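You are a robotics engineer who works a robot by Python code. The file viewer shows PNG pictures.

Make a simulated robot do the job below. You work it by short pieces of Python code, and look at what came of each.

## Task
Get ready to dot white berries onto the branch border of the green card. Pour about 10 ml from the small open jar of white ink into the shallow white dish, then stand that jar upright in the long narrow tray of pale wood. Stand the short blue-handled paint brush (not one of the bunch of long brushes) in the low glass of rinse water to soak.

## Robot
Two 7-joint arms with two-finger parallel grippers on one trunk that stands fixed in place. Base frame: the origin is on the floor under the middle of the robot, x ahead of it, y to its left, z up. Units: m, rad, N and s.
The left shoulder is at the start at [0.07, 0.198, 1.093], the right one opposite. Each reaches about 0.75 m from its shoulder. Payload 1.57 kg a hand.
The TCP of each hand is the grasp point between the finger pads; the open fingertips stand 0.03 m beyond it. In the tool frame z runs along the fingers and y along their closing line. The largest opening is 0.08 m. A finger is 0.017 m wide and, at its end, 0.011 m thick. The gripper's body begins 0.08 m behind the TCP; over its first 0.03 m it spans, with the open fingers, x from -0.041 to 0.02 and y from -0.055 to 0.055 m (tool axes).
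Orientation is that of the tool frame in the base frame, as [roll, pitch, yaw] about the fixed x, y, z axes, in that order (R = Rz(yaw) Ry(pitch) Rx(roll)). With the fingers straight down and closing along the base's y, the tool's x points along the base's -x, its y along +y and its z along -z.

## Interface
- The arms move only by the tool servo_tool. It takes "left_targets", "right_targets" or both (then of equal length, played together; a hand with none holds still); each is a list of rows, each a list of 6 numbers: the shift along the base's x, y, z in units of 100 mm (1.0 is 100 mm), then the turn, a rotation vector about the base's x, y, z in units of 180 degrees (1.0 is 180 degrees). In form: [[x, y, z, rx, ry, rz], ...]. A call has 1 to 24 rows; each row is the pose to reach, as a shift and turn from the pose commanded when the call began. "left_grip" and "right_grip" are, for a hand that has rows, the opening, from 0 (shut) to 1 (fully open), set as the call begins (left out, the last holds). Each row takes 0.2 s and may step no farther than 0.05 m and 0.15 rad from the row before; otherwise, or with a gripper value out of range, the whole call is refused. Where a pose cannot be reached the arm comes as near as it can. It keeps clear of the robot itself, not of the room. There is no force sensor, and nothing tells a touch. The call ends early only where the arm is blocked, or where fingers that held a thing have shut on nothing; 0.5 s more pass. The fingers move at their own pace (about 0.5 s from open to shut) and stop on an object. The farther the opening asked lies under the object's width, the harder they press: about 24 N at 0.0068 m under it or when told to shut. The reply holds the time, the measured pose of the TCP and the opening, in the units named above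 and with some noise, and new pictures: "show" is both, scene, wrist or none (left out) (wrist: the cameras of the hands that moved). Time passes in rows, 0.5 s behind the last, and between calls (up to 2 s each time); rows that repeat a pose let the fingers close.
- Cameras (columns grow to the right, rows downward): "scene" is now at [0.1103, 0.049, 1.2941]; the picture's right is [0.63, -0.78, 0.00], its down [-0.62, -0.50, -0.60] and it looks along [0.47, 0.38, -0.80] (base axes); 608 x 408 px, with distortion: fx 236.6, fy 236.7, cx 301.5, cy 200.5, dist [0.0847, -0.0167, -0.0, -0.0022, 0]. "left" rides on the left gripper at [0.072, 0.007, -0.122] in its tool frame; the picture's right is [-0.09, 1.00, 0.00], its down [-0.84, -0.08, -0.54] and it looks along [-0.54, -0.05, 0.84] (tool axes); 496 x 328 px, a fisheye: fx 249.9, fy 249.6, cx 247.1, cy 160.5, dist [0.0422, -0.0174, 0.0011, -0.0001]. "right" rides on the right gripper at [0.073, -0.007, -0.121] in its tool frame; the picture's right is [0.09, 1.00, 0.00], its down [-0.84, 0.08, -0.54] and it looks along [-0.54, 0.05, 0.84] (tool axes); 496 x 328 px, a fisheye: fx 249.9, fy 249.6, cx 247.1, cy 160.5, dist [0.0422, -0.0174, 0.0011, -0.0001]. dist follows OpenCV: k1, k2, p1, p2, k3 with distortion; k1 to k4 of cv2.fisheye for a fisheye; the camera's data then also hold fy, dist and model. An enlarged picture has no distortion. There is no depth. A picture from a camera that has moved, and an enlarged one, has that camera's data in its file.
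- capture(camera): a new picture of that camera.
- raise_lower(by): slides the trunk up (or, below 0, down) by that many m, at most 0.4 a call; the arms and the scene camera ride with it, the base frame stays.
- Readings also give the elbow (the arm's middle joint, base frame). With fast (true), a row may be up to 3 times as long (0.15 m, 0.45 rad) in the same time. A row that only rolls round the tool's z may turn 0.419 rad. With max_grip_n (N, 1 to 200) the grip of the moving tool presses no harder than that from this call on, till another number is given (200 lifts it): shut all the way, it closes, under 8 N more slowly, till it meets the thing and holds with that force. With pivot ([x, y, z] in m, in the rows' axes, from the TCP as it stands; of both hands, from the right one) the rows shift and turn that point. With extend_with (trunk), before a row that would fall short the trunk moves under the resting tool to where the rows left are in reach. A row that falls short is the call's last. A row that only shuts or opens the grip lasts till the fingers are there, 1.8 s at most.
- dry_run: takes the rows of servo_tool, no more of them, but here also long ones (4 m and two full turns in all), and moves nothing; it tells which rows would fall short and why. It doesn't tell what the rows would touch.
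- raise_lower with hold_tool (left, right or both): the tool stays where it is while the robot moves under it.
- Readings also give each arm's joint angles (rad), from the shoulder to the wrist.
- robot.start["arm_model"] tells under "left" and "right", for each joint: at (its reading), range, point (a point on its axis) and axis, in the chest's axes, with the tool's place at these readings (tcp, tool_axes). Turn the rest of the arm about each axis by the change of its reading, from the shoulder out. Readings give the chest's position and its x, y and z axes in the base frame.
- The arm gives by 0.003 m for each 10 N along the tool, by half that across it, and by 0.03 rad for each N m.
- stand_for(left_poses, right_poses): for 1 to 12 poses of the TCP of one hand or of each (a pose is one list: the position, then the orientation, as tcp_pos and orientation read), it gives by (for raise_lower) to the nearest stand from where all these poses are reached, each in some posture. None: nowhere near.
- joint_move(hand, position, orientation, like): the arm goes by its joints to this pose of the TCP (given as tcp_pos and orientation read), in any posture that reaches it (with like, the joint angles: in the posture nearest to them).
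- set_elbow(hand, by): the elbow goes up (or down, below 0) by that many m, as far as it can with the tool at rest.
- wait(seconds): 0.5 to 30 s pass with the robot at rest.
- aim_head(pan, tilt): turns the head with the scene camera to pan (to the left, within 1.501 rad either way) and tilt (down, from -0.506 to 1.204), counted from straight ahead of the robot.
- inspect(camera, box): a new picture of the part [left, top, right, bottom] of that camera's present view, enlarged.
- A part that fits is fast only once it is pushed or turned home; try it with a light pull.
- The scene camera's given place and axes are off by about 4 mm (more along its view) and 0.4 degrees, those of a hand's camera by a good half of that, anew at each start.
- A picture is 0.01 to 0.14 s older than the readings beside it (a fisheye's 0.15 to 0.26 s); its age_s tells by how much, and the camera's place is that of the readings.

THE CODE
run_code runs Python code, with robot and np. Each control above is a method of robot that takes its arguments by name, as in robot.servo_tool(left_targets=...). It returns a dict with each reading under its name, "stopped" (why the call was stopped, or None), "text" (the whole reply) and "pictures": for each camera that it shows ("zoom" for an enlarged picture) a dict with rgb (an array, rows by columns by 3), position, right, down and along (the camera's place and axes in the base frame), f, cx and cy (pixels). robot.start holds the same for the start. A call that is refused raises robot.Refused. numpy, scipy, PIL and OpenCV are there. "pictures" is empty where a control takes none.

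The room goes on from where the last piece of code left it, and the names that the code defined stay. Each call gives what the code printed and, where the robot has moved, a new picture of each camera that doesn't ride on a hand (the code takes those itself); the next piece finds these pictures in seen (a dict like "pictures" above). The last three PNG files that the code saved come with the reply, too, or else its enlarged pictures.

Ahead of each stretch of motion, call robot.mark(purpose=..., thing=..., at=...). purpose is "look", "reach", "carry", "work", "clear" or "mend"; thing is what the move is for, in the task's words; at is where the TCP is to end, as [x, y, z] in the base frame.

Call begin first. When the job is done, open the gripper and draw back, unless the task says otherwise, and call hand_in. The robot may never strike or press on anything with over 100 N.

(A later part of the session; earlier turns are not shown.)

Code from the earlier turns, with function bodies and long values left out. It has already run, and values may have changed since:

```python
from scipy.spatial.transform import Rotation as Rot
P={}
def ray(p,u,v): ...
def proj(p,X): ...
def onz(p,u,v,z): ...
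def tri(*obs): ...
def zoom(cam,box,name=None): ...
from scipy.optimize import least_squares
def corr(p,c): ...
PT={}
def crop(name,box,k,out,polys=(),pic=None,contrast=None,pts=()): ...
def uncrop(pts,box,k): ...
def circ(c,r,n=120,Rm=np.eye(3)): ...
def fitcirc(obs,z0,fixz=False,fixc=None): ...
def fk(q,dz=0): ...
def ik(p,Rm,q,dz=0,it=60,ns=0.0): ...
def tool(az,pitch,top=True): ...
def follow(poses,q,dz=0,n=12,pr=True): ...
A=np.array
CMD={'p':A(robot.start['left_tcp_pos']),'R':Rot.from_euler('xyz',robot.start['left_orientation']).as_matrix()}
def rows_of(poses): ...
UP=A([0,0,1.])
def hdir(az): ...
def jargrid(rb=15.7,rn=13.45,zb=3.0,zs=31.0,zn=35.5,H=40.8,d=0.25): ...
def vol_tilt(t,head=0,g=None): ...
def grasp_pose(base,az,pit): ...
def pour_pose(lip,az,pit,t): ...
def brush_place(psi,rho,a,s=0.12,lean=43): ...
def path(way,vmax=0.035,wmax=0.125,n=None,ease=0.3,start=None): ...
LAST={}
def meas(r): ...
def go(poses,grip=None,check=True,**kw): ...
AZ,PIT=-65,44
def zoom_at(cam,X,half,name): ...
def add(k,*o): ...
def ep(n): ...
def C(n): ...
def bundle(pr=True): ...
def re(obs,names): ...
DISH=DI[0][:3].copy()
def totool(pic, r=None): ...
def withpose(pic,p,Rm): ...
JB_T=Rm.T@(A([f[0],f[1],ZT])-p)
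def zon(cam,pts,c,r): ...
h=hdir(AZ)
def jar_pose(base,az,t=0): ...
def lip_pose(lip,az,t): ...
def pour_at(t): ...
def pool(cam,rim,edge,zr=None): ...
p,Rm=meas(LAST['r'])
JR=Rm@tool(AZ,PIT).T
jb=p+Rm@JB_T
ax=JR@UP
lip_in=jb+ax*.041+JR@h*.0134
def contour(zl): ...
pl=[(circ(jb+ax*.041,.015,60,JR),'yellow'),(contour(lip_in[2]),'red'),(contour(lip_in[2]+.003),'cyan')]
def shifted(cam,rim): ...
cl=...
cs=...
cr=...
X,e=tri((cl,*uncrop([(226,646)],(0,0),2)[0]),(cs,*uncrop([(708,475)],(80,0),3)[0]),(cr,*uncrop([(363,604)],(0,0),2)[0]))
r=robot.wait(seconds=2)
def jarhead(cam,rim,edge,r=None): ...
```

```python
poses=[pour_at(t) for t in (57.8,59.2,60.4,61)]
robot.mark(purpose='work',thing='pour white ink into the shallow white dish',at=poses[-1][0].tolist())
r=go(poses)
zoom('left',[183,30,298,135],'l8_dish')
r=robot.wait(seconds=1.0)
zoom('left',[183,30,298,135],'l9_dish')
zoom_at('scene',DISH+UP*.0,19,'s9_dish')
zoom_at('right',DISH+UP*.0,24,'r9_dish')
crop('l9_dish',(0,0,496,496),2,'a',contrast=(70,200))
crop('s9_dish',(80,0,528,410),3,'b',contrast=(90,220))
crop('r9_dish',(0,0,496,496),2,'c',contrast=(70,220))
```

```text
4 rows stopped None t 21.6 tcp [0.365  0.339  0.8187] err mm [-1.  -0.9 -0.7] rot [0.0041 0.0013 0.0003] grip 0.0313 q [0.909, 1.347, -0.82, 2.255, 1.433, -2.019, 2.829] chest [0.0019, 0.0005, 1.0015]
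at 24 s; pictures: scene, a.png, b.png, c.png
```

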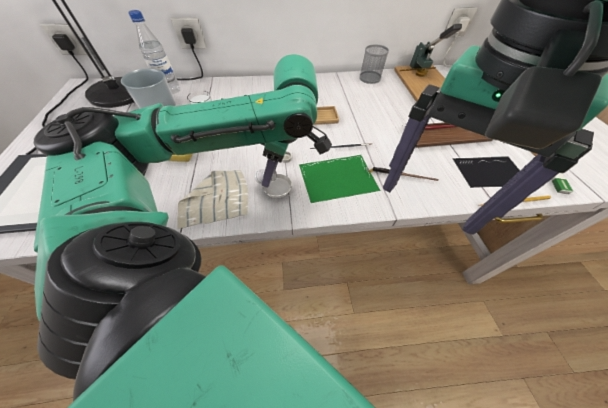

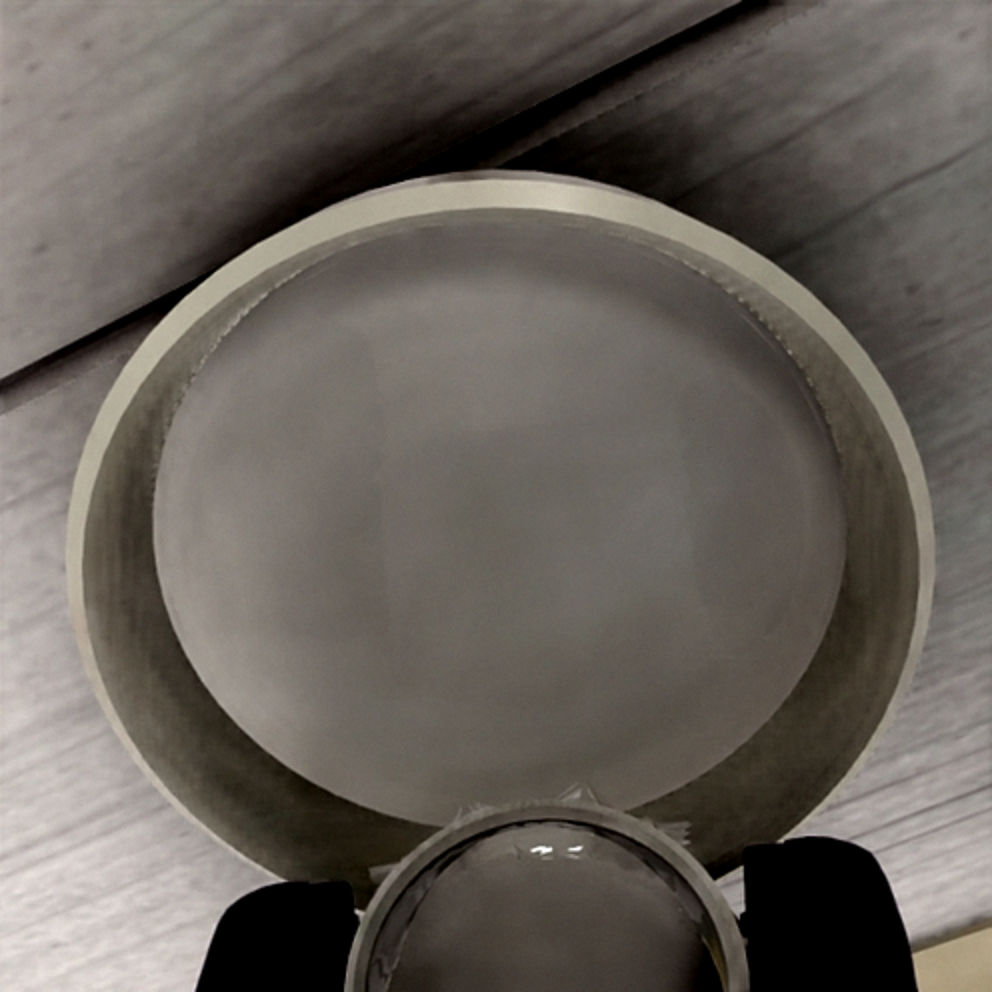

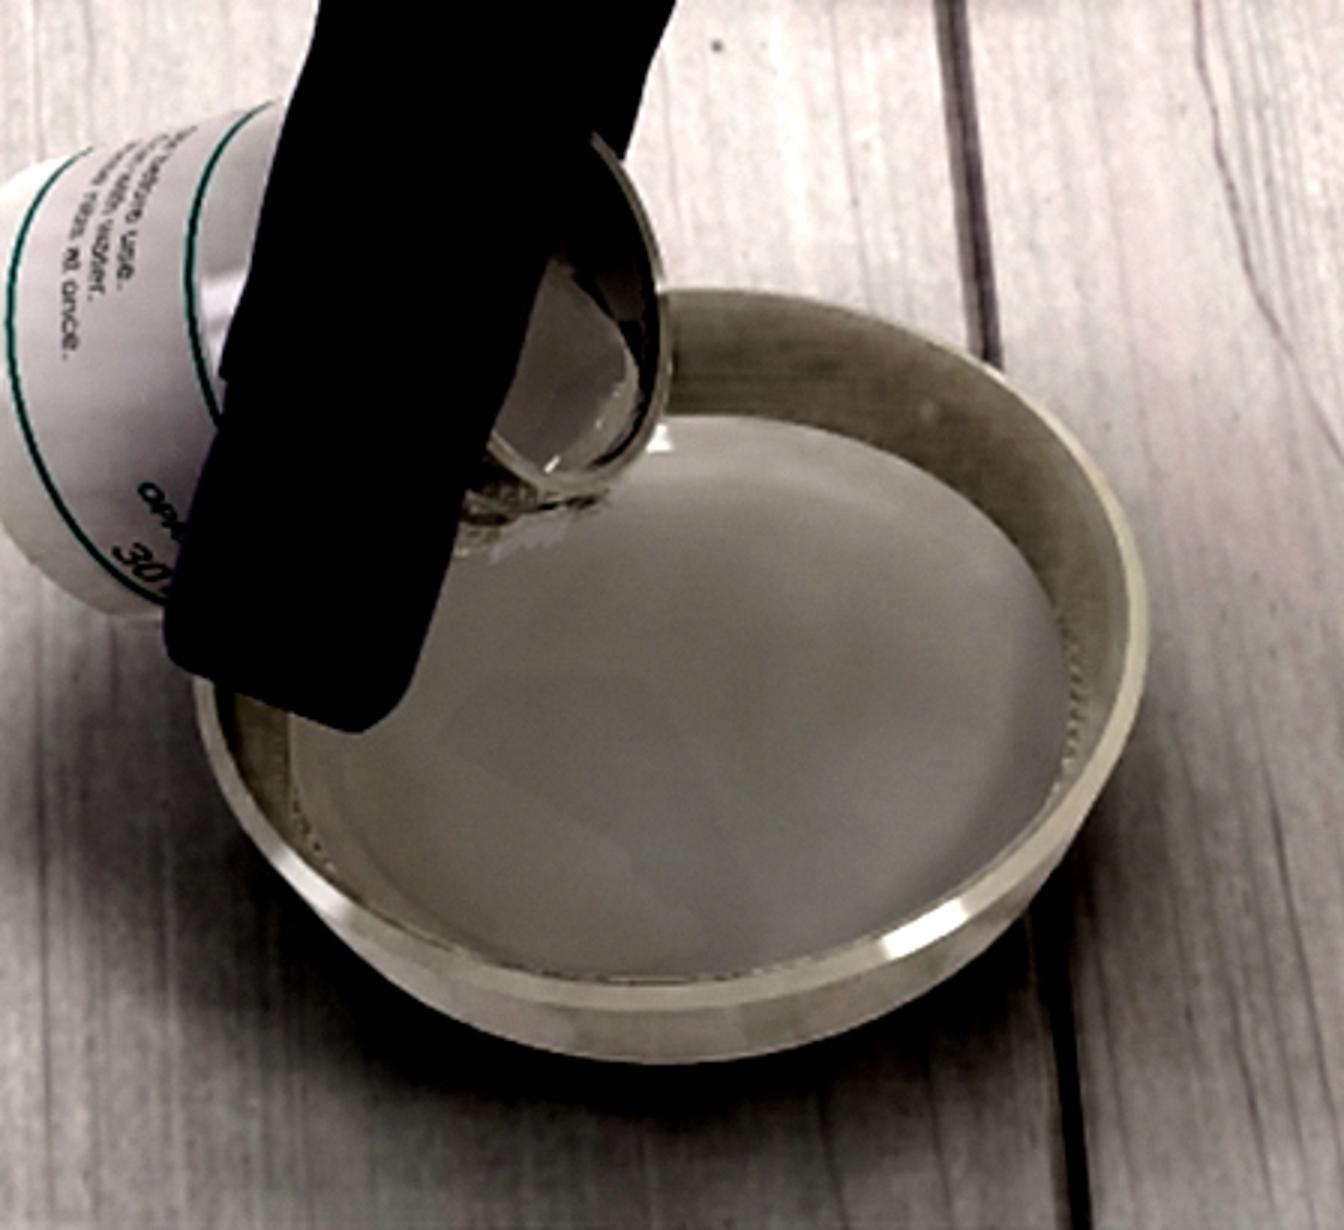

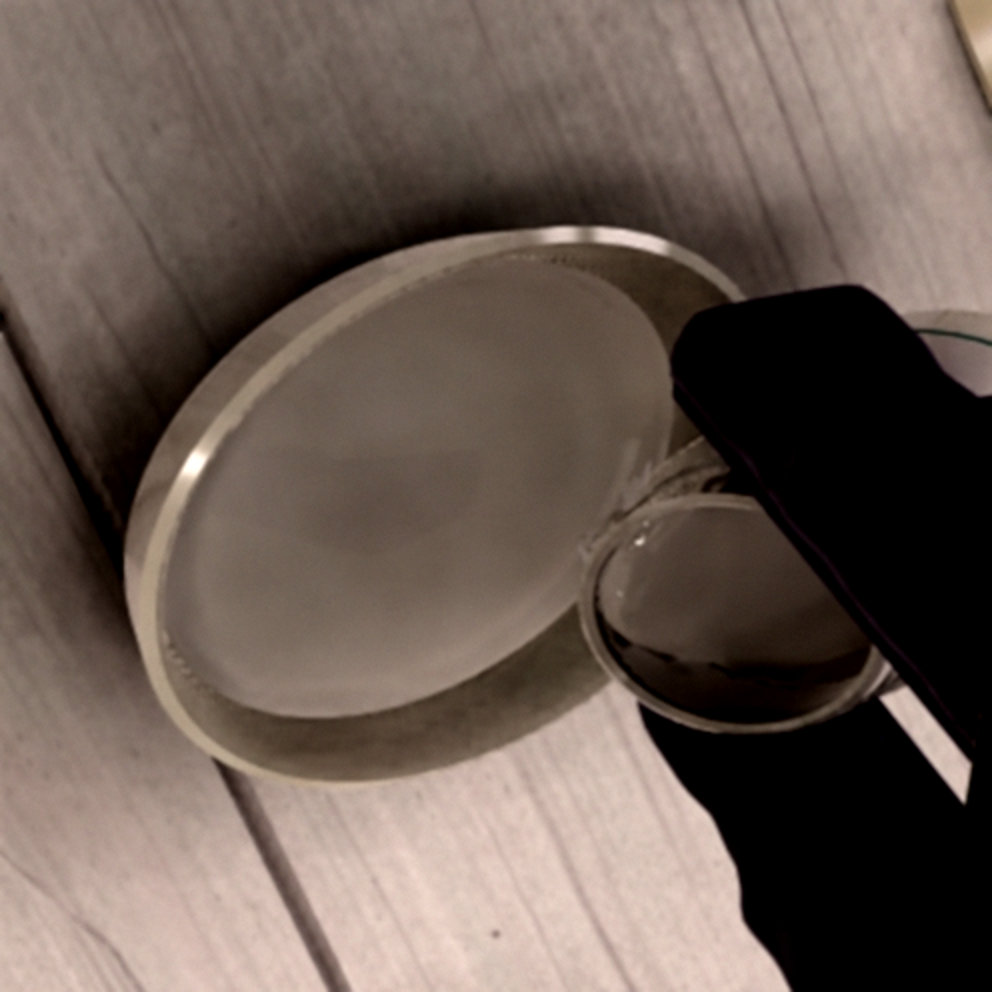

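```python
pool(C('l9_dish'),uncrop([(500,180),(700,222),(860,352),(935,560),(895,720),(800,830),(255,880),(130,750),(67,560),(120,375),(290,226)],(0,0),2),
 uncrop([(500,221),(650,247),(790,355),(847,520),(810,650),(690,782),(420,818),(300,775),(200,665),(153,510),(200,360),(330,255)],(0,0),2))
pool(C('s9_dish'),uncrop([(720,286),(920,327),(1080,442),(1149,622),(1090,812),(920,957),(650,1009),(400,962),(250,832),(196,695)],(80,0),3),
 uncrop([(700,415),(860,440),(1000,530),(1075,680),(1050,810),(660,977),(340,870),(290,740)],(80,0),3))
pool(C('r9_dish'),uncrop([(580,225),(700,265),(400,272),(270,360),(185,470),(140,600),(190,735),(340,788),(530,735)],(0,0),2),
 uncrop([(520,258),(620,290),(668,380),(560,620),(450,688),(320,718),(210,690),(165,610)],(0,0),2))
jarhead(C('r9_dish'),uncrop([(720,493),(640,510),(588,565),(582,625),(645,702),(750,734),(850,710),(890,665)],(0,0),2),uncrop([(605,620),(645,650),(690,661),(735,668),(790,679)],(0,0),2))
jarhead(C('s9_dish'),uncrop([(598,132),(645,200),(673,300),(668,400),(625,475),(560,495),(500,460)],(80,0),3),uncrop([(555,258),(590,293),(620,330),(637,380)],(80,0),3))
ZT=bundle()
```

```text
rim [0.3734 0.3284 0.7743 0.0353] edge below rim mm 8.7 r 29.1 res 0.26
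rim [0.371  0.3294 0.7743 0.0359] edge below rim mm 6.8 r 29.1 res 0.82
rim [0.3702 0.329  0.7743 0.0357] edge below rim mm 7.7 r 29.6 res 0.26
rim [-3.7  1.1 41.  14.9] (along, head) [[40.2, 0.1], [37.1, 1.0], [33.8, 1.9], [30.3, 2.6], [27.1, 4.5]]
rim [-4.   1.5 41.  14.7] (along, head) [[32.8, 2.0], [35.0, 0.9], [37.2, 0.2], [39.0, -0.5]]
cost 27.80985753130324 197 table 0.751881389431833 0.002007750515527334
card1 [0.4756 0.3457 0.752 ] [0.0012 0.0008 0.002 ]
card2 [0.3917 0.2407 0.7517] [0.001  0.0008 0.002 ]
card3 [0.6172 0.2328 0.7521] [0.0016 0.001  0.002 ]
cloth [0.272  0.3337 0.7551] [0.0009 0.0007 0.0019]
bend [0.547  0.3613 0.7515] [0.0014 0.0008 0.0021]
btip [0.6751 0.2279 0.7558] [0.0019 0.0011 0.0021]
bfer [0.6498 0.2528 0.756 ] [0.0018 0.001  0.0021]
rod [0.5123 0.6961 0.7538] [0.002  0.0018 0.0027]
sp1 [0.5281 0.6779 0.7518] [0.0017 0.0014 0.002 ]
sp2 [0.4036 0.7814 0.7519] [0.0015 0.0017 0.002 ]
sp3 [0.5192 0.5777 0.7519] [0.0016 0.0013 0.002 ]
cap1 [0.5683 0.5481 0.8003] [0.0017 0.0012 0.0022]
cap2 [0.6122 0.5045 0.7999] [0.0018 0.0011 0.0022]
cap3 [0.6553 0.4602 0.8003] [0.0019 0.0011 0.0022]
trayA [0.701  0.3659 0.766 ] [0.0023 0.0011 0.0025]
trayB [0.7536 0.4159 0.7635] [0.0026 0.0012 0.0026]
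card4 [0.5326 0.1281 0.7518] [0.0015 0.0012 0.002 ]
{'s': array([ 0.    , -0.005 , -0.0065, -0.0013,  0.0089,  0.0006]), 'l': array([-0.0019, -0.0024,  0.0002, -0.0002,  0.005 ,  0.0007]), 'r': array([-0.0011,  0.0013,  0.0014, -0.0042,  0.0016, -0.0009])}
at 24 s; pictures: none, as the robot has not moved
```

```python
ts=[59,54,47,39,31,23,15.5,9,4,1,0]
poses=[(pour_at(t)[0]+UP*0.008*(1-t/61),pour_at(t)[1]) for t in ts]
robot.mark(purpose='work',thing='pour white ink into the shallow white dish',at=poses[-1][0].tolist())
r=go(poses)
PLACE=A([.7048,.4135,ZT+.0055])
for azt in (-6,-3,0,2):
    way=[jar_pose([.43,.375,.806],-55),jar_pose([.56,.39,.812],-30),jar_pose([.67,.405,.805],azt-4),jar_pose(PLACE+UP*.028,azt)]
    ps=path(way,vmax=0.028)
    print(azt,len(ps),robot.dry_run(left_targets=rows_of(ps+[jar_pose(PLACE,azt)]))['text'])
p,Rm=meas(r)
zoom_at('left',p+Rm@JB_T+UP*.025,55,'l10_jar')
zoom_at('scene',DISH+UP*.02,30,'s10_jar')
zoom_at('right',p+Rm@JB_T+UP*.02,16,'r10_jar')
```

```text
11 rows stopped None t 26.3 tcp [0.3582 0.3562 0.827 ] err mm [-0.9  1.5 -0.4] rot [-0.0008  0.004  -0.0024] grip 0.0313 q [1.068, 1.967, -1.147, 2.016, 2.452, -1.131, 1.874] chest [0.0021, 0.0027, 1.0027]
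-6 19 every row is in reach
-3 20 every row is in reach
0 20 every row is in reach
2 20 every row is in reach
at 27 s; pictures: scene, l10_jar.png, s10_jar.png, r10_jar.png
```

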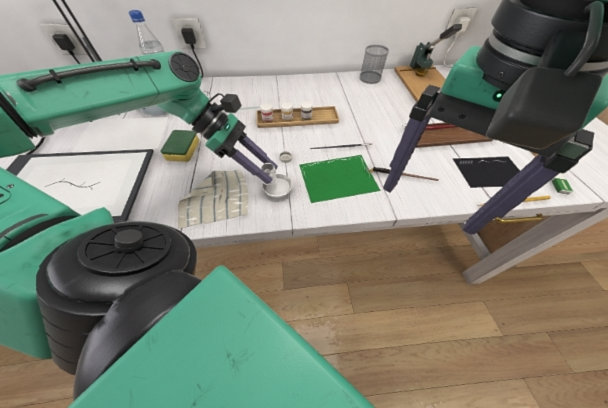

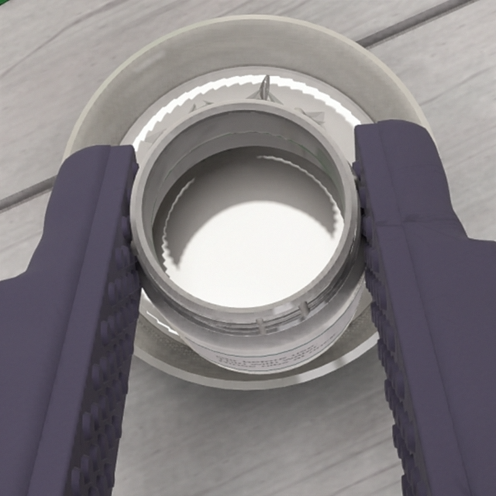

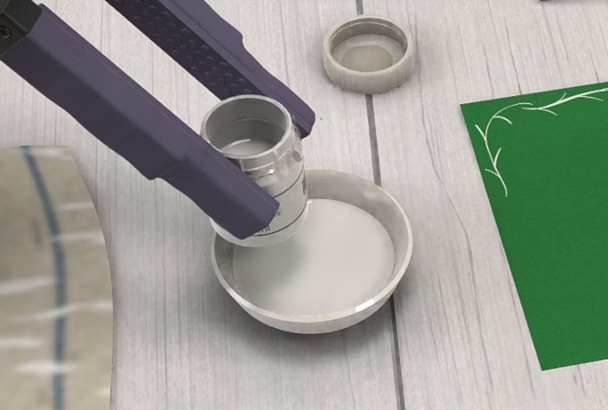

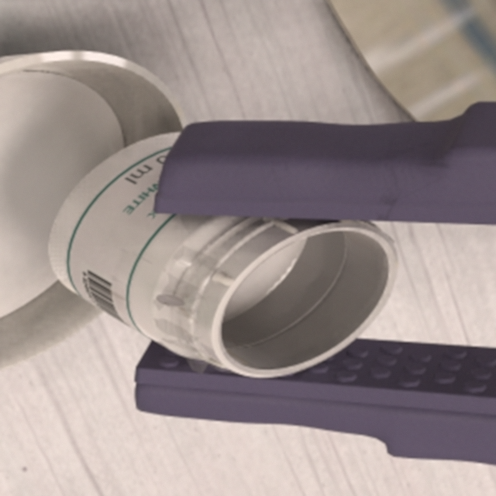

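```python
p,Rm=meas(LAST['r'])
zoom_at('left',p+Rm@JB_T+UP*.035,36,'l10_jar2');zoom_at('scene',p+Rm@JB_T+UP*.028,13,'s10_jar2')
crop('l10_jar2',(0,0,496,496),2,'a',contrast=(50,230));crop('s10_jar2',(130,20,480,400),3,'b',contrast=(60,230));crop('r10_jar',(40,120,420,400),3,'c',contrast=(60,220))
```

```text
at 27 s; pictures: a.png, b.png, c.png
```

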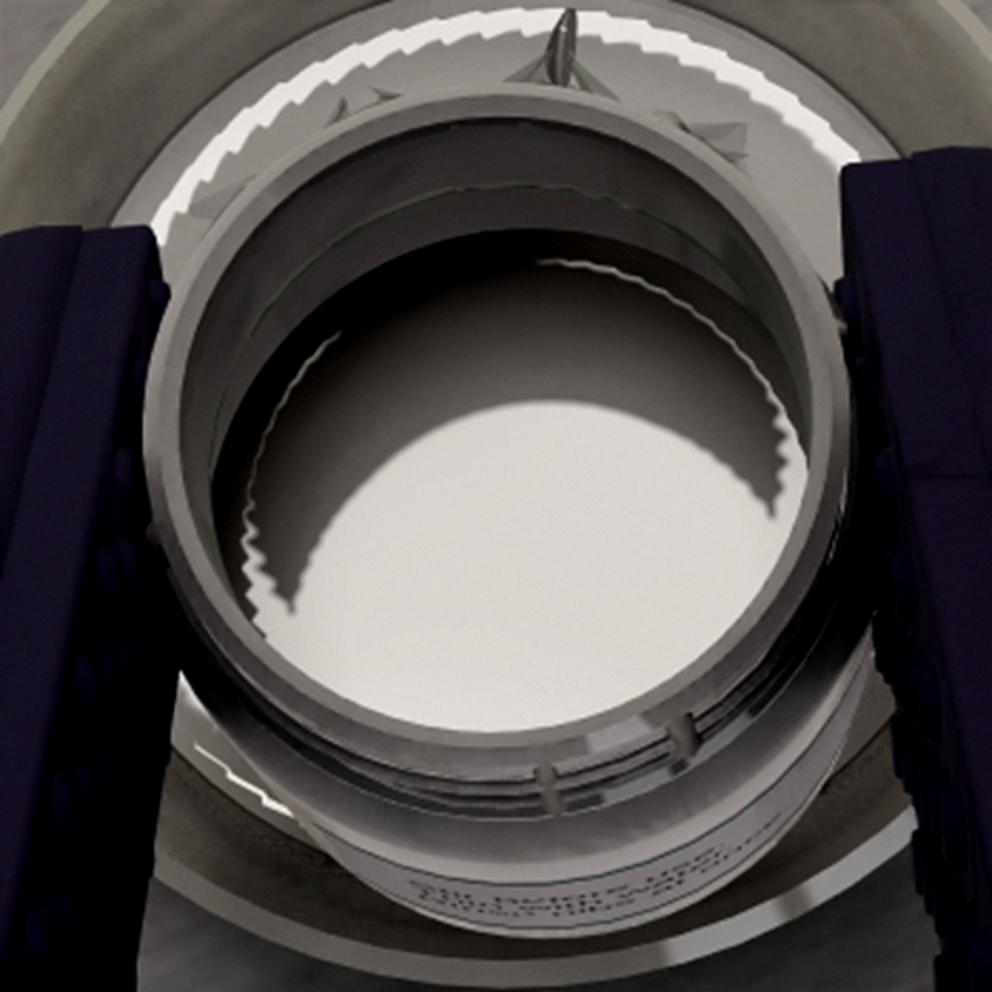

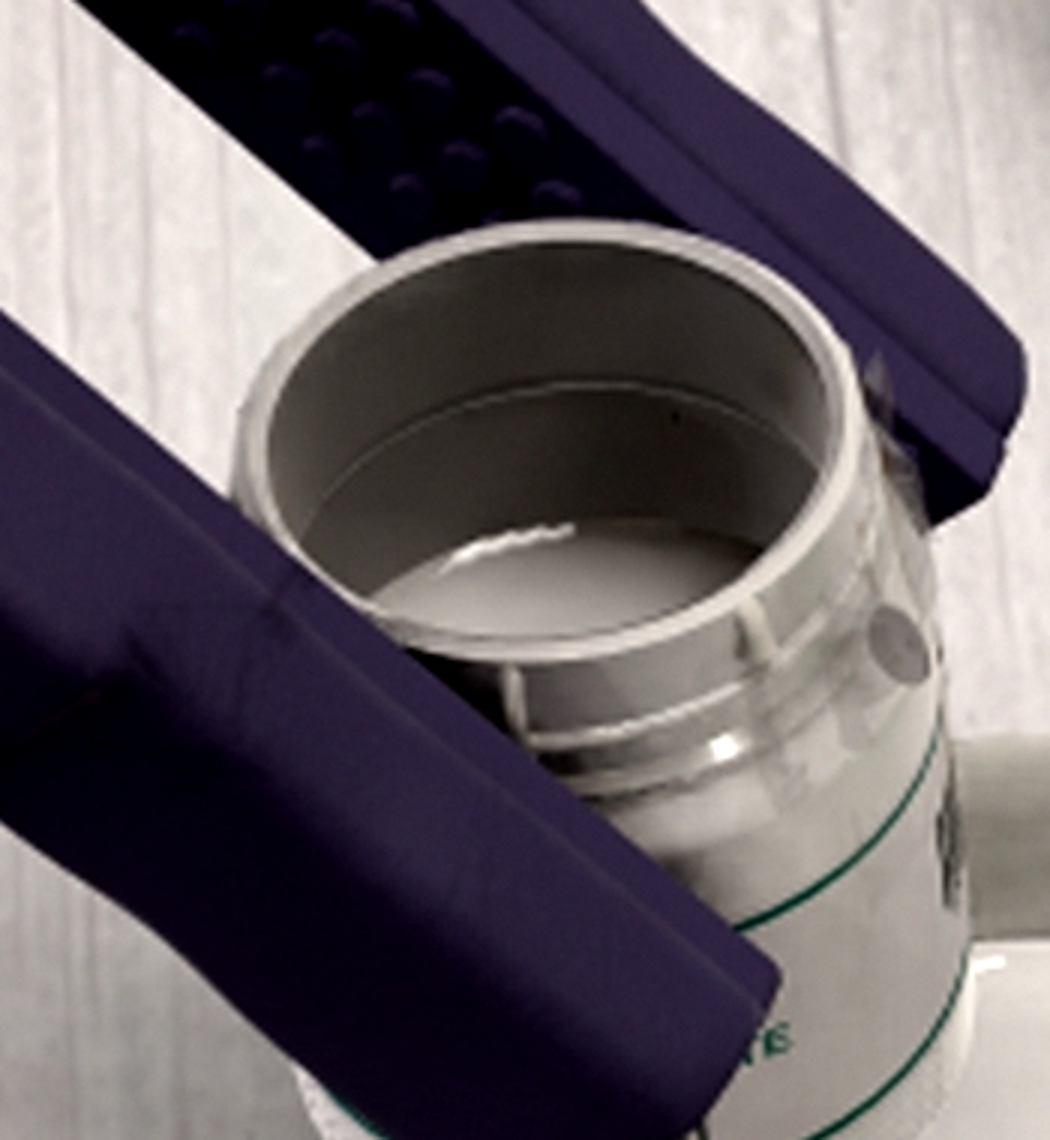

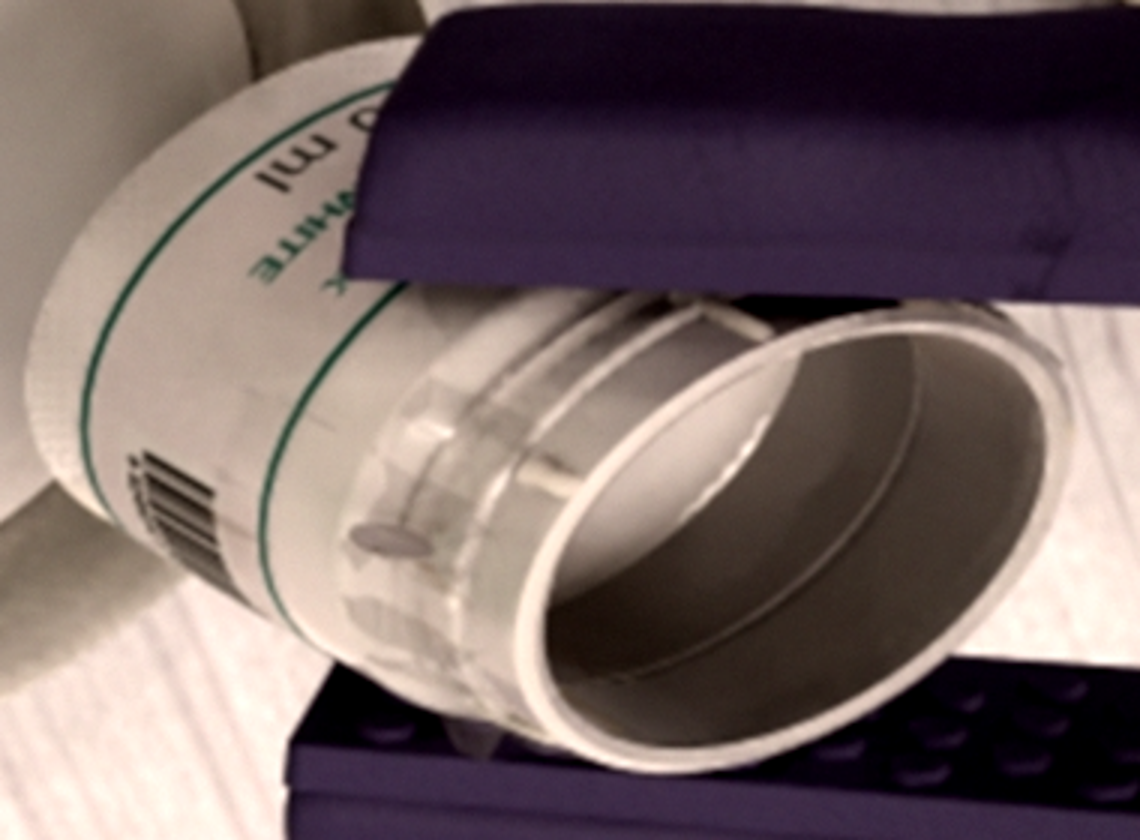

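```python
def jarcam(cam,rim,r=None):
    p,Rm=meas(r or LAST['r']);JR=Rm@tool(AZ,PIT).T;jb=p+Rm@JB_T
    q=dict(cam);q['position']=JR.T@(cam['position']-jb)
    for k in ['right','down','along']: q[k]=JR.T@cam[k]
    a=fitcirc([(q,rim)],.041,fixz=True)[0];q['position']=q['position']-[a[0],a[1],0];print((a*1000).round(1));return q
cl=jarcam(withpose(P['l10_jar2'],p,Rm),uncrop([(500,83),(680,135),(805,270),(850,430),(800,600),(660,720),(500,748),(320,700),(185,570),(143,420),(200,240),(330,125)],(0,0),2))
cs=jarcam(C('s10_jar2'),uncrop([(580,217),(750,255),(850,350),(865,430),(810,560),(680,640),(540,662),(390,630),(260,530),(238,440),(300,315),(420,243)],(130,20),3))
cr=jarcam(C('r10_jar'),uncrop([(920,312),(1030,345),(1070,430),(1020,580),(880,710),(670,773),(550,730),(518,640),(580,490),(740,355)],(40,120),3))
lv=fitcirc([(cl,uncrop([(215,470),(260,360),(360,268),(520,228),(660,255),(770,345)],(0,0),2)),(cs,uncrop([(375,593),(450,547),(550,521),(650,520),(750,542)],(130,20),3)),(cr,uncrop([(802,360),(775,430),(710,507),(630,565),(560,600)],(40,120),3))],.02,fixc=np.zeros(2))
nk=fitcirc([(cl,uncrop([(250,335),(350,232),(520,185),(660,218),(760,300)],(0,0),2)),(cs,uncrop([(305,530),(380,440),(480,395),(590,383),(720,402),(820,465)],(130,20),3)),(cr,uncrop([(915,350),(910,440),(840,545),(740,630),(620,678)],(40,120),3))],.03,fixc=np.zeros(2))
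print(lv[0]*1000,lv[1],nk[0]*1000,nk[1])
g=jargrid(d=0.1,rb=lv[0][3]*1000,rn=nk[0][3]*1000,zs=nk[0][2]*1000-3,zn=nk[0][2]*1000,H=41)
print('poured',g[2][(g[1]<36.7)&(g[1]>lv[0][2]*1000)].sum())
```

```text
[ 0.3  0.4 41.  14.4]
[-0.7 -4.3 41.  14.9]
[-0.6 -5.  41.  14.8]
[-0.00003762  0.0000376  20.30017724 15.1679128 ] 0.000220397938485704 [-0.00005991  0.00006079 31.23079266 13.53337363] 0.0001634234175563237
poured 10.822178794964486
at 27 s; pictures: none, as the robot has not moved
```

```python
for n,pts in [('l3_jar',[(533,730),(638,688),(540,850)]),('l10_jar2',[(547,790),(683,738),(560,938)])]:
    print([((A(q)-[P[n]['cx'],P[n]['cy']])/P[n]['f']*140).round(2) for q in uncrop(pts,(0,0),2)])
JB_T=JB_T+tool(AZ,PIT).T@(-UP*.0018)
AZT=-2
way=[jar_pose([.43,.375,.804],-55),jar_pose([.56,.39,.810],-30),jar_pose([.67,.405,.803],AZT-4),jar_pose(PLACE+UP*.026,AZT)]
robot.mark(purpose='carry',thing='small open jar of white ink',at=jar_pose(PLACE,AZT)[0].tolist())
r=go(path(way,vmax=0.028))
P['l11']=robot.capture(camera='left')['pictures']['left']
zoom('left',[140,60,340,260],'l11_tray')
crop('l11_tray',(0,0,496,496),2,'a',polys=[(circ(PLACE,.0172),'red'),(circ(PT['cap3'],.0185),'blue'),(A([PT['trayA'],PT['trayB']]),'red')])
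zoom_at('scene',PLACE+UP*.03,28,'s11_tray')
zoom_at('right',PLACE+UP*.03,28,'r11_tray')
```

```text
[array([1.85, 3.19]), array([7.34, 1.  ]), array([2.22, 9.46])]
[array([1.47, 3.25]), array([7.1, 1.1]), array([2.01, 9.38])]
20 rows stopped None t 32.2 tcp [0.6974 0.414  0.8252] err mm [1.8 0.2 2.9] rot [0.0005 0.0019 0.0003] grip 0.0313 q [1.07, 0.494, -0.284, 0.852, 0.635, -1.126, 2.965] chest [0.0035, 0.0, 1.0031]
at 32 s; pictures: scene, a.png, s11_tray.png, r11_tray.png
```

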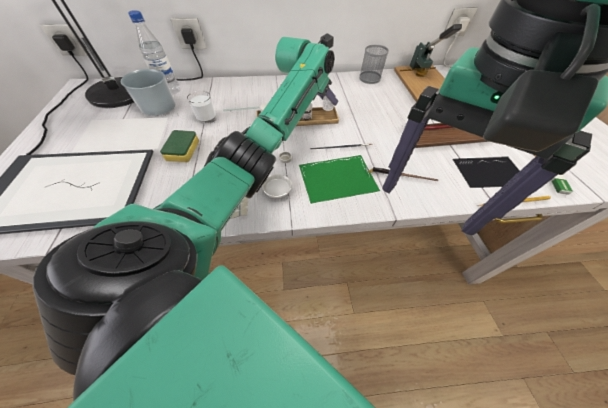

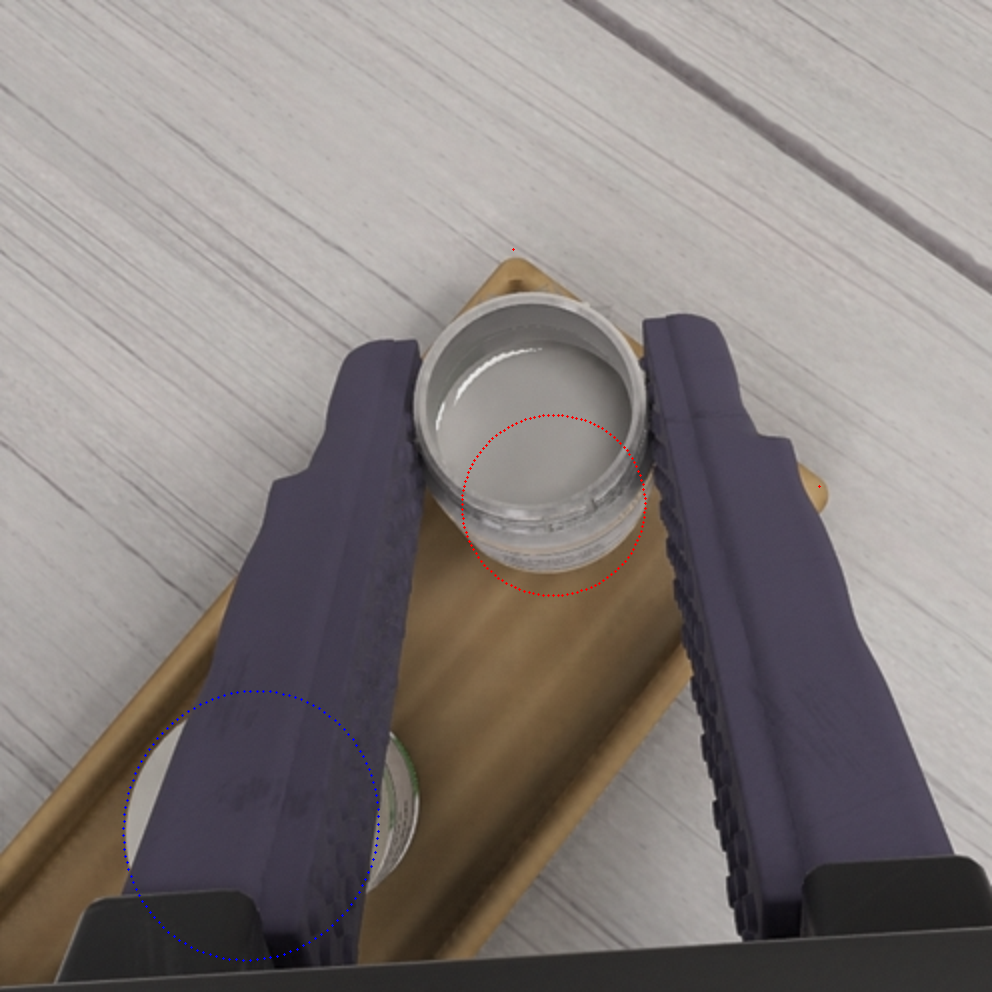

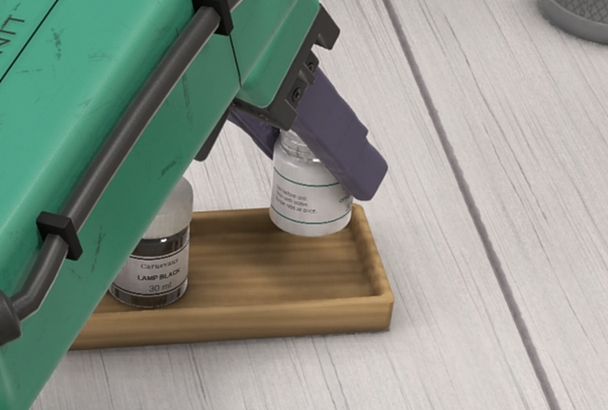

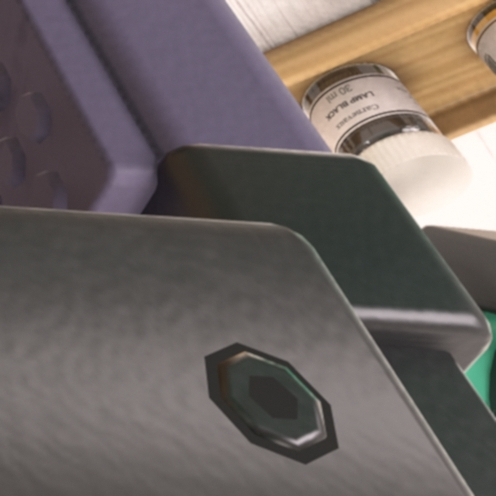

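```python
p,Rm=meas(LAST['r']);cam=withpose(P['l11_tray'],p,Rm);jb=p+Rm@JB_T;print('jar base',jb)
def L2(u,v,z=.7655): return onz(cam,*uncrop([(u,v)],(0,0),2)[0],z)
def dist(a,b,c): d=(b-a)[:2];d/=np.linalg.norm(d);e=(c-a)[:2];return round(abs(d[0]*e[1]-d[1]*e[0])*1000,1)
print('outer near',dist(L2(690,685),L2(472,955),jb),'outer far',dist(L2(235,580),L2(0,855),jb),'outer end',dist(L2(530,262),L2(815,474),jb))
print('cap3',fitcirc([(cam,uncrop([(186,720),(150,756),(130,800),(127,840),(134,872)],(0,0),2))],.8002,fixz=True))
crop('s11_tray',(90,120,410,350),4,'a')
crop('s_tray2',(60,60,260,310),4,'b')
```

```text
jar base [0.7065573  0.41369977 0.78627712]
outer near 39.9 outer far 35.7 outer end 32.5
cap3 (array([0.65726301, 0.46263254, 0.8002    , 0.01712773]), np.float64(3.1966669340202444e-05))
at 32 s; pictures: a.png, b.png
```

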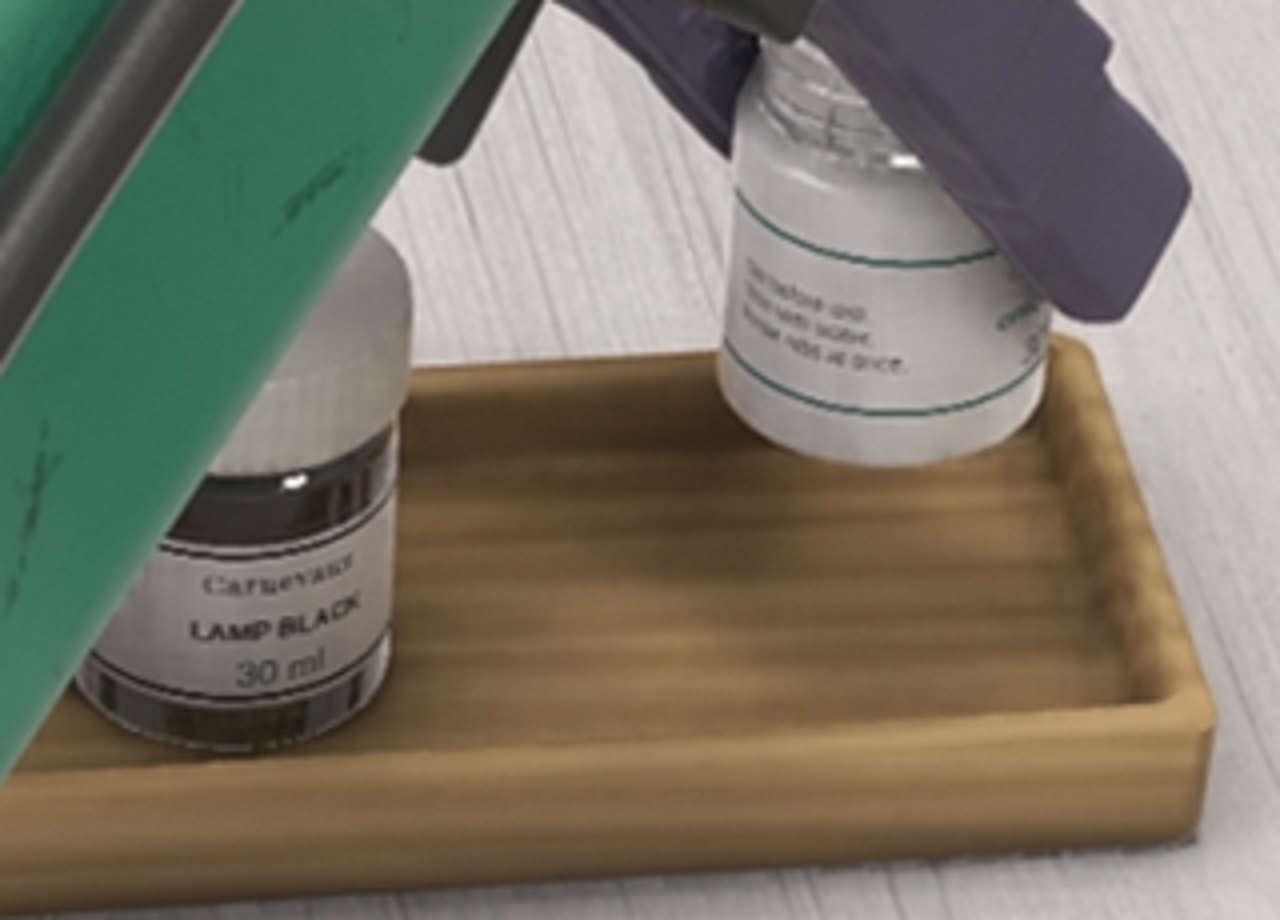

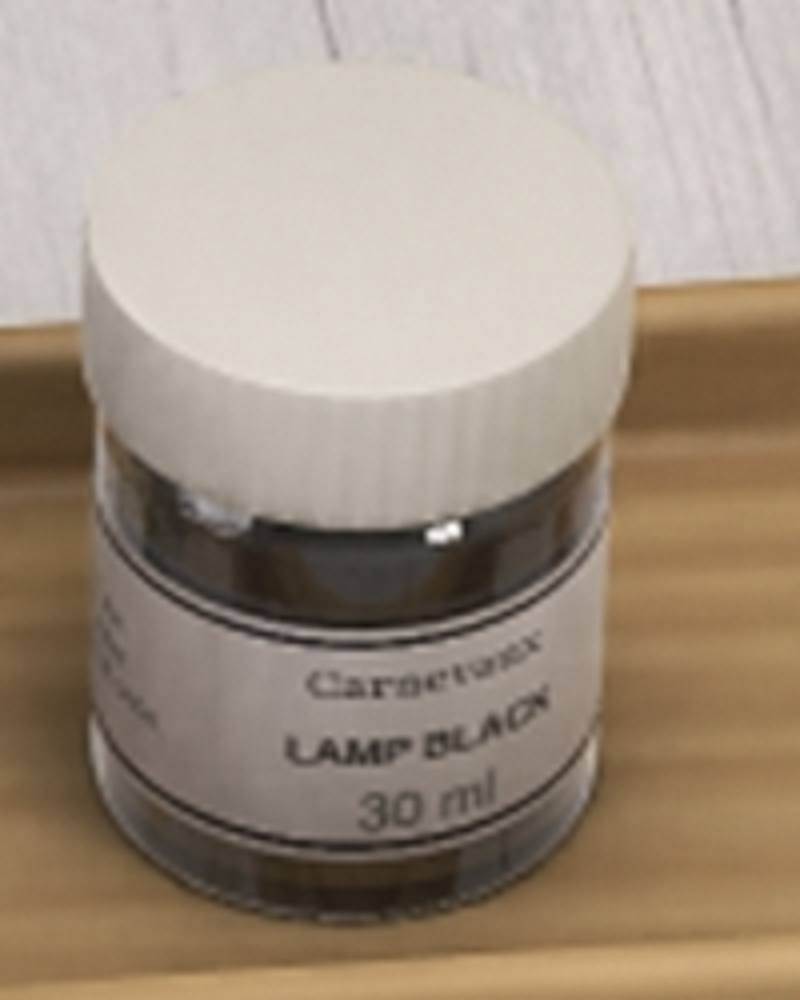

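```python
cs=C('s11_tray')
mine=uncrop([(728,345),(780,390),(840,410),(900,414),(970,403),(1030,370)],(90,120),4)
blk=uncrop([(95,650),(150,688),(235,704),(310,694),(360,670),(388,635)],(90,120),4)
def zfit(pts,c):
    best=[]
    v=(A(c)-cs['position'][:2]);v/=np.linalg.norm(v)
    def res(x):
        X=A([onz(cs,u,w,x[0]) for u,w in pts]);return np.linalg.norm(X[:,:2]-(A(c)+x[1]*A([-v[1],v[0]])),axis=1)-.0173
    return [least_squares(res,[z0,0],x_scale=.001,gtol=1e-15) for z0 in (.76,.79)]
for pts,c in [(mine,jb[:2]),(blk,[.6572,.4618])]:
    for s in zfit(pts,c): print(s.x.round(4),np.abs(s.fun).max().round(5))
print('corner A foot',tri((cs,*uncrop([(1200,838)],(90,120),4)[0]),)if False else onz(cs,*uncrop([(1200,838)],(90,120),4)[0],.752),L2(828,495))
```

```text
[ 0.7733 -0.0003] 0.00937
[0.79   0.0001] 0.00015
[ 0.7611 -0.0006] 0.00028
[ 0.7611 -0.0006] 0.00028
corner A foot [0.70047141 0.36416088 0.752     ] [0.70123482 0.36479227 0.7655    ]
at 32 s; pictures: none, as the robot has not moved
```

```python
tp=CMD['p']-UP*.0293
robot.mark(purpose='carry',thing='small open jar of white ink',at=tp.tolist())
r=go([(CMD['p']-UP*d,CMD['R']) for d in (.003,.010,.018,.024,.0275,.0293)])
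zoom('left',[140,60,340,260],'l12_tray')
zoom_at('scene',PLACE+UP*.03,28,'s12_tray')
crop('l12_tray',(0,0,496,496),2,'a')
crop('s12_tray',(90,120,410,350),4,'b')
```

```text
6 rows stopped None t 33.8 tcp [0.6952 0.4147 0.7964] err mm [-0.4  0.9  3.4] rot [ 0.0024 -0.0041  0.0014] grip 0.0313 q [1.021, 0.485, -0.272, 0.831, 0.635, -1.058, 2.944] chest [0.0015, 0.0005, 1.0032]
at 34 s; pictures: scene, s12_tray.png, a.png, b.png
```

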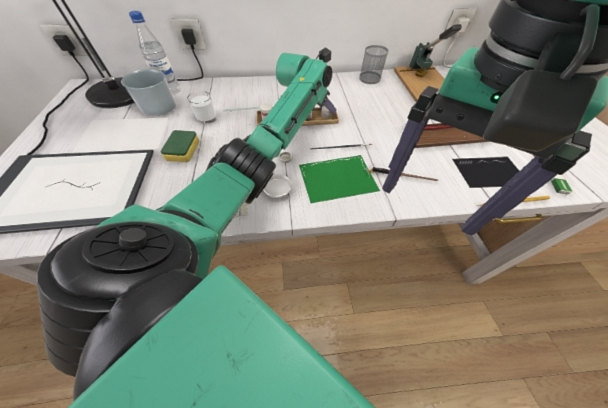

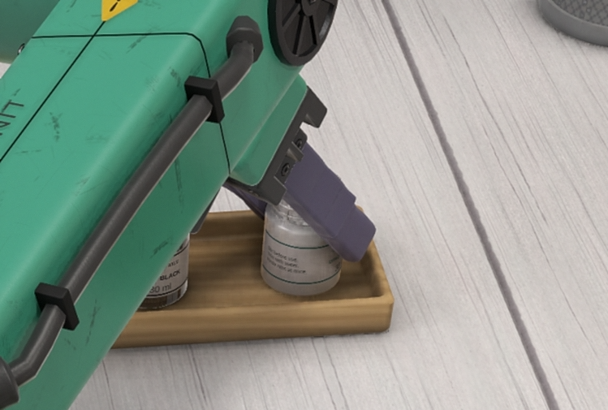

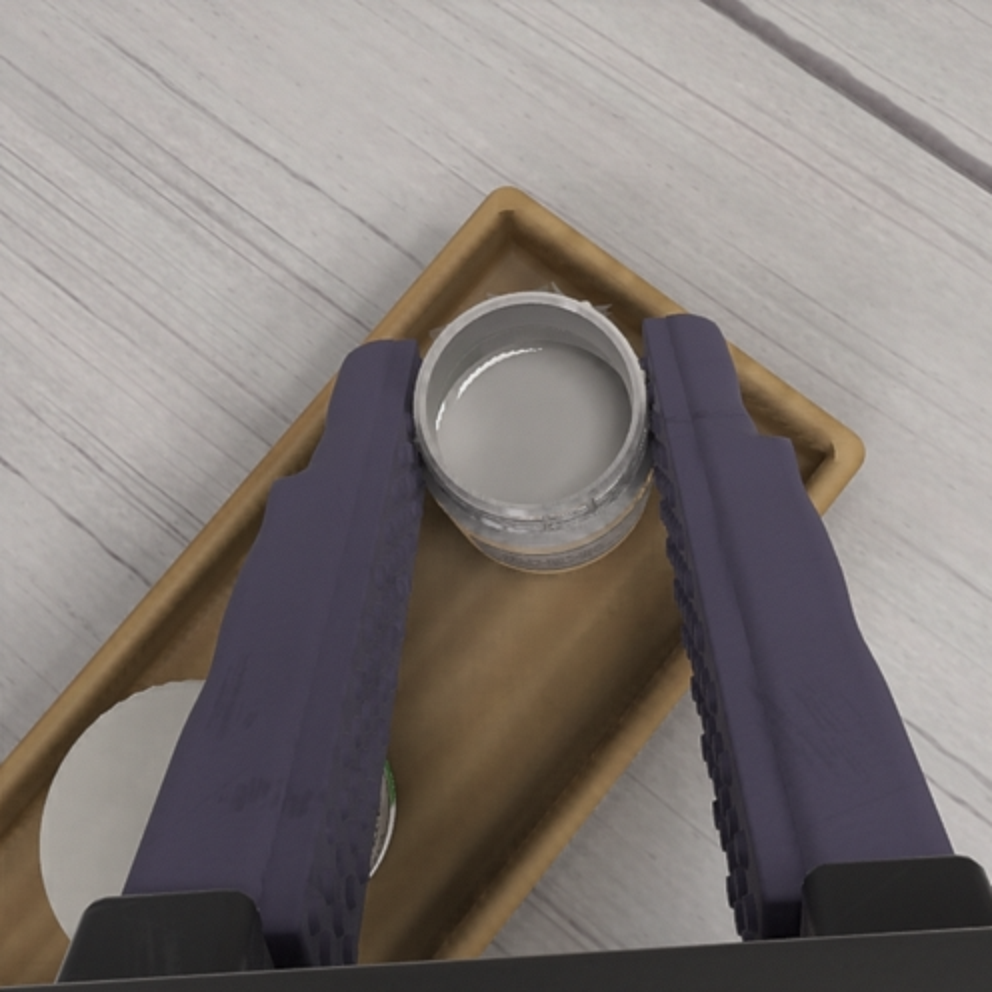

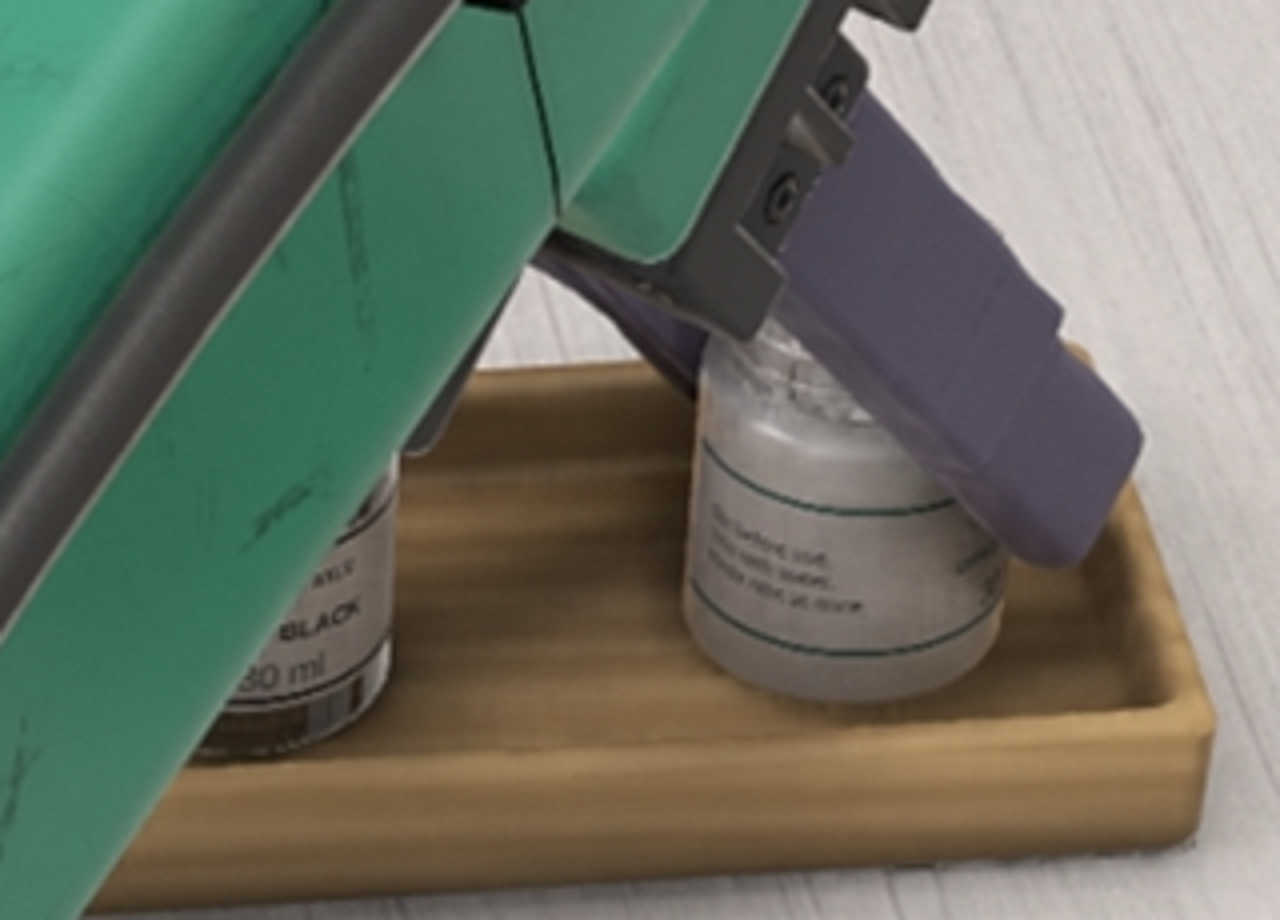

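```python
p,Rm=meas(LAST['r']);cam=withpose(P['l12_tray'],p,Rm);jb=p+Rm@JB_T;print(jb)
cp=uncrop([(203,680),(150,686),(100,716),(60,768),(40,840),(48,895),(68,935)],(0,0),2)
for z in (.799,.8002,.8015): print(fitcirc([(cam,cp)],z,fixz=True))
c3=fitcirc([(cam,cp)],.8002,fixz=True)[0][:2]
cs=C('s12_tray')
mine=uncrop([(692,583),(740,627),(800,649),(860,655),(930,642),(990,612)],(90,120),4)
blk=uncrop([(250,706),(290,703),(330,692),(365,672),(388,640)],(90,120),4)
for pts,c in [(mine,jb[:2]),(blk,c3)]:
    s=zfit(pts,c)[0];print(s.x.round(4),np.abs(s.fun).max().round(5))
print('cap r scene',fitcirc([(C('s_tray2'),uncrop([(370,62),(540,110),(632,230),(560,345),(370,397),(180,352),(88,235),(190,105)],(60,60),4))],.8002,fixz=True))
print(L2(506,186),L2(865,453),L2(506,186)-L2(865,453))
cam=withpose(P['l11_tray'],A([0.6974,0.414,0.8252]),Rot.from_rotvec([0.0005,0.0019,0.0003]).as_matrix()@CMD['R']);print(L2(515,257),L2(828,495))
```

```text
[0.70459378 0.41448536 0.75753295]
(array([0.6561343 , 0.46104967, 0.799     , 0.0181133 ]), np.float64(7.341488758846518e-05))
(array([0.65620414, 0.46059786, 0.8002    , 0.01795276]), np.float64(7.276419500739014e-05))
(array([0.65627979, 0.4601084 , 0.8015    , 0.01777884]), np.float64(7.205927804452466e-05))
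[ 0.763  -0.0002] 0.00034
[ 0.7622 -0.0002] 0.00024
cap r scene (array([0.65574059, 0.46030974, 0.8002    , 0.01778185]), np.float64(0.00019787260810757708))
[0.75177927 0.41622179 0.7655    ] [0.70016305 0.36551528 0.7655    ] [0.05161622 0.05070651 0.        ]
[0.75364148 0.41609081 0.7655    ] [0.70123563 0.36479257 0.7655    ]
at 34 s; pictures: none, as the robot has not moved
```

```python
R0=CMD['R'];p0=CMD['p']-UP*.001
back=p0-0.045*R0[:,2]+UP*.012
robot.mark(purpose='clear',thing='small open jar of white ink',at=back.tolist())
r=go([(p0,R0)],grip=0.046)
bt,be=PT['btip'].copy(),PT['bend'].copy();bt[2]=be[2]=ZT
b=(bt-be)/np.linalg.norm(bt-be);baz=np.degrees(np.arctan2(b[1],b[0]))
SB=0.116
BR=tool(baz,0);bg=bt-SB*b+UP*.0305
ps=path([(back,R0),(A([.625,.385,.857]),tool(-15,30)),(bg+UP*.05,BR)],vmax=0.022,wmax=0.11)
print(len(ps),robot.dry_run(left_targets=rows_of(ps+[(bg,BR)]))['text'])
print([ (q[0]*1000).round().tolist() for q in ps])
zoom('left',[140,60,340,260],'l13_tray')
```

```text
1 rows stopped None t 34.9 tcp [0.6955 0.4138 0.7924] err mm [-0.1 -0.   0.4] rot [-0.0025  0.004   0.0004] grip 0.0465 q [1.021, 0.483, -0.271, 0.826, 0.639, -1.061, 2.944] chest [0.0027, 0.0005, 1.002]
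19 every row is in reach
[[695.0, 414.0, 794.0], [692.0, 414.0, 799.0], [687.0, 414.0, 807.0], [680.0, 415.0, 818.0], [670.0, 415.0, 832.0], [654.0, 412.0, 844.0], [642.0, 404.0, 851.0], [633.0, 394.0, 855.0], [625.0, 385.0, 857.0], [618.0, 375.0, 857.0], [612.0, 364.0, 856.0], [606.0, 354.0, 855.0], [601.0, 344.0, 852.0], [598.0, 334.0, 848.0], [596.0, 326.0, 843.0], [595.0, 320.0, 839.0], [595.0, 315.0, 835.0], [595.0, 312.0, 833.0], [595.0, 312.0, 832.0]]
at 35 s; pictures: scene, l13_tray.png
```

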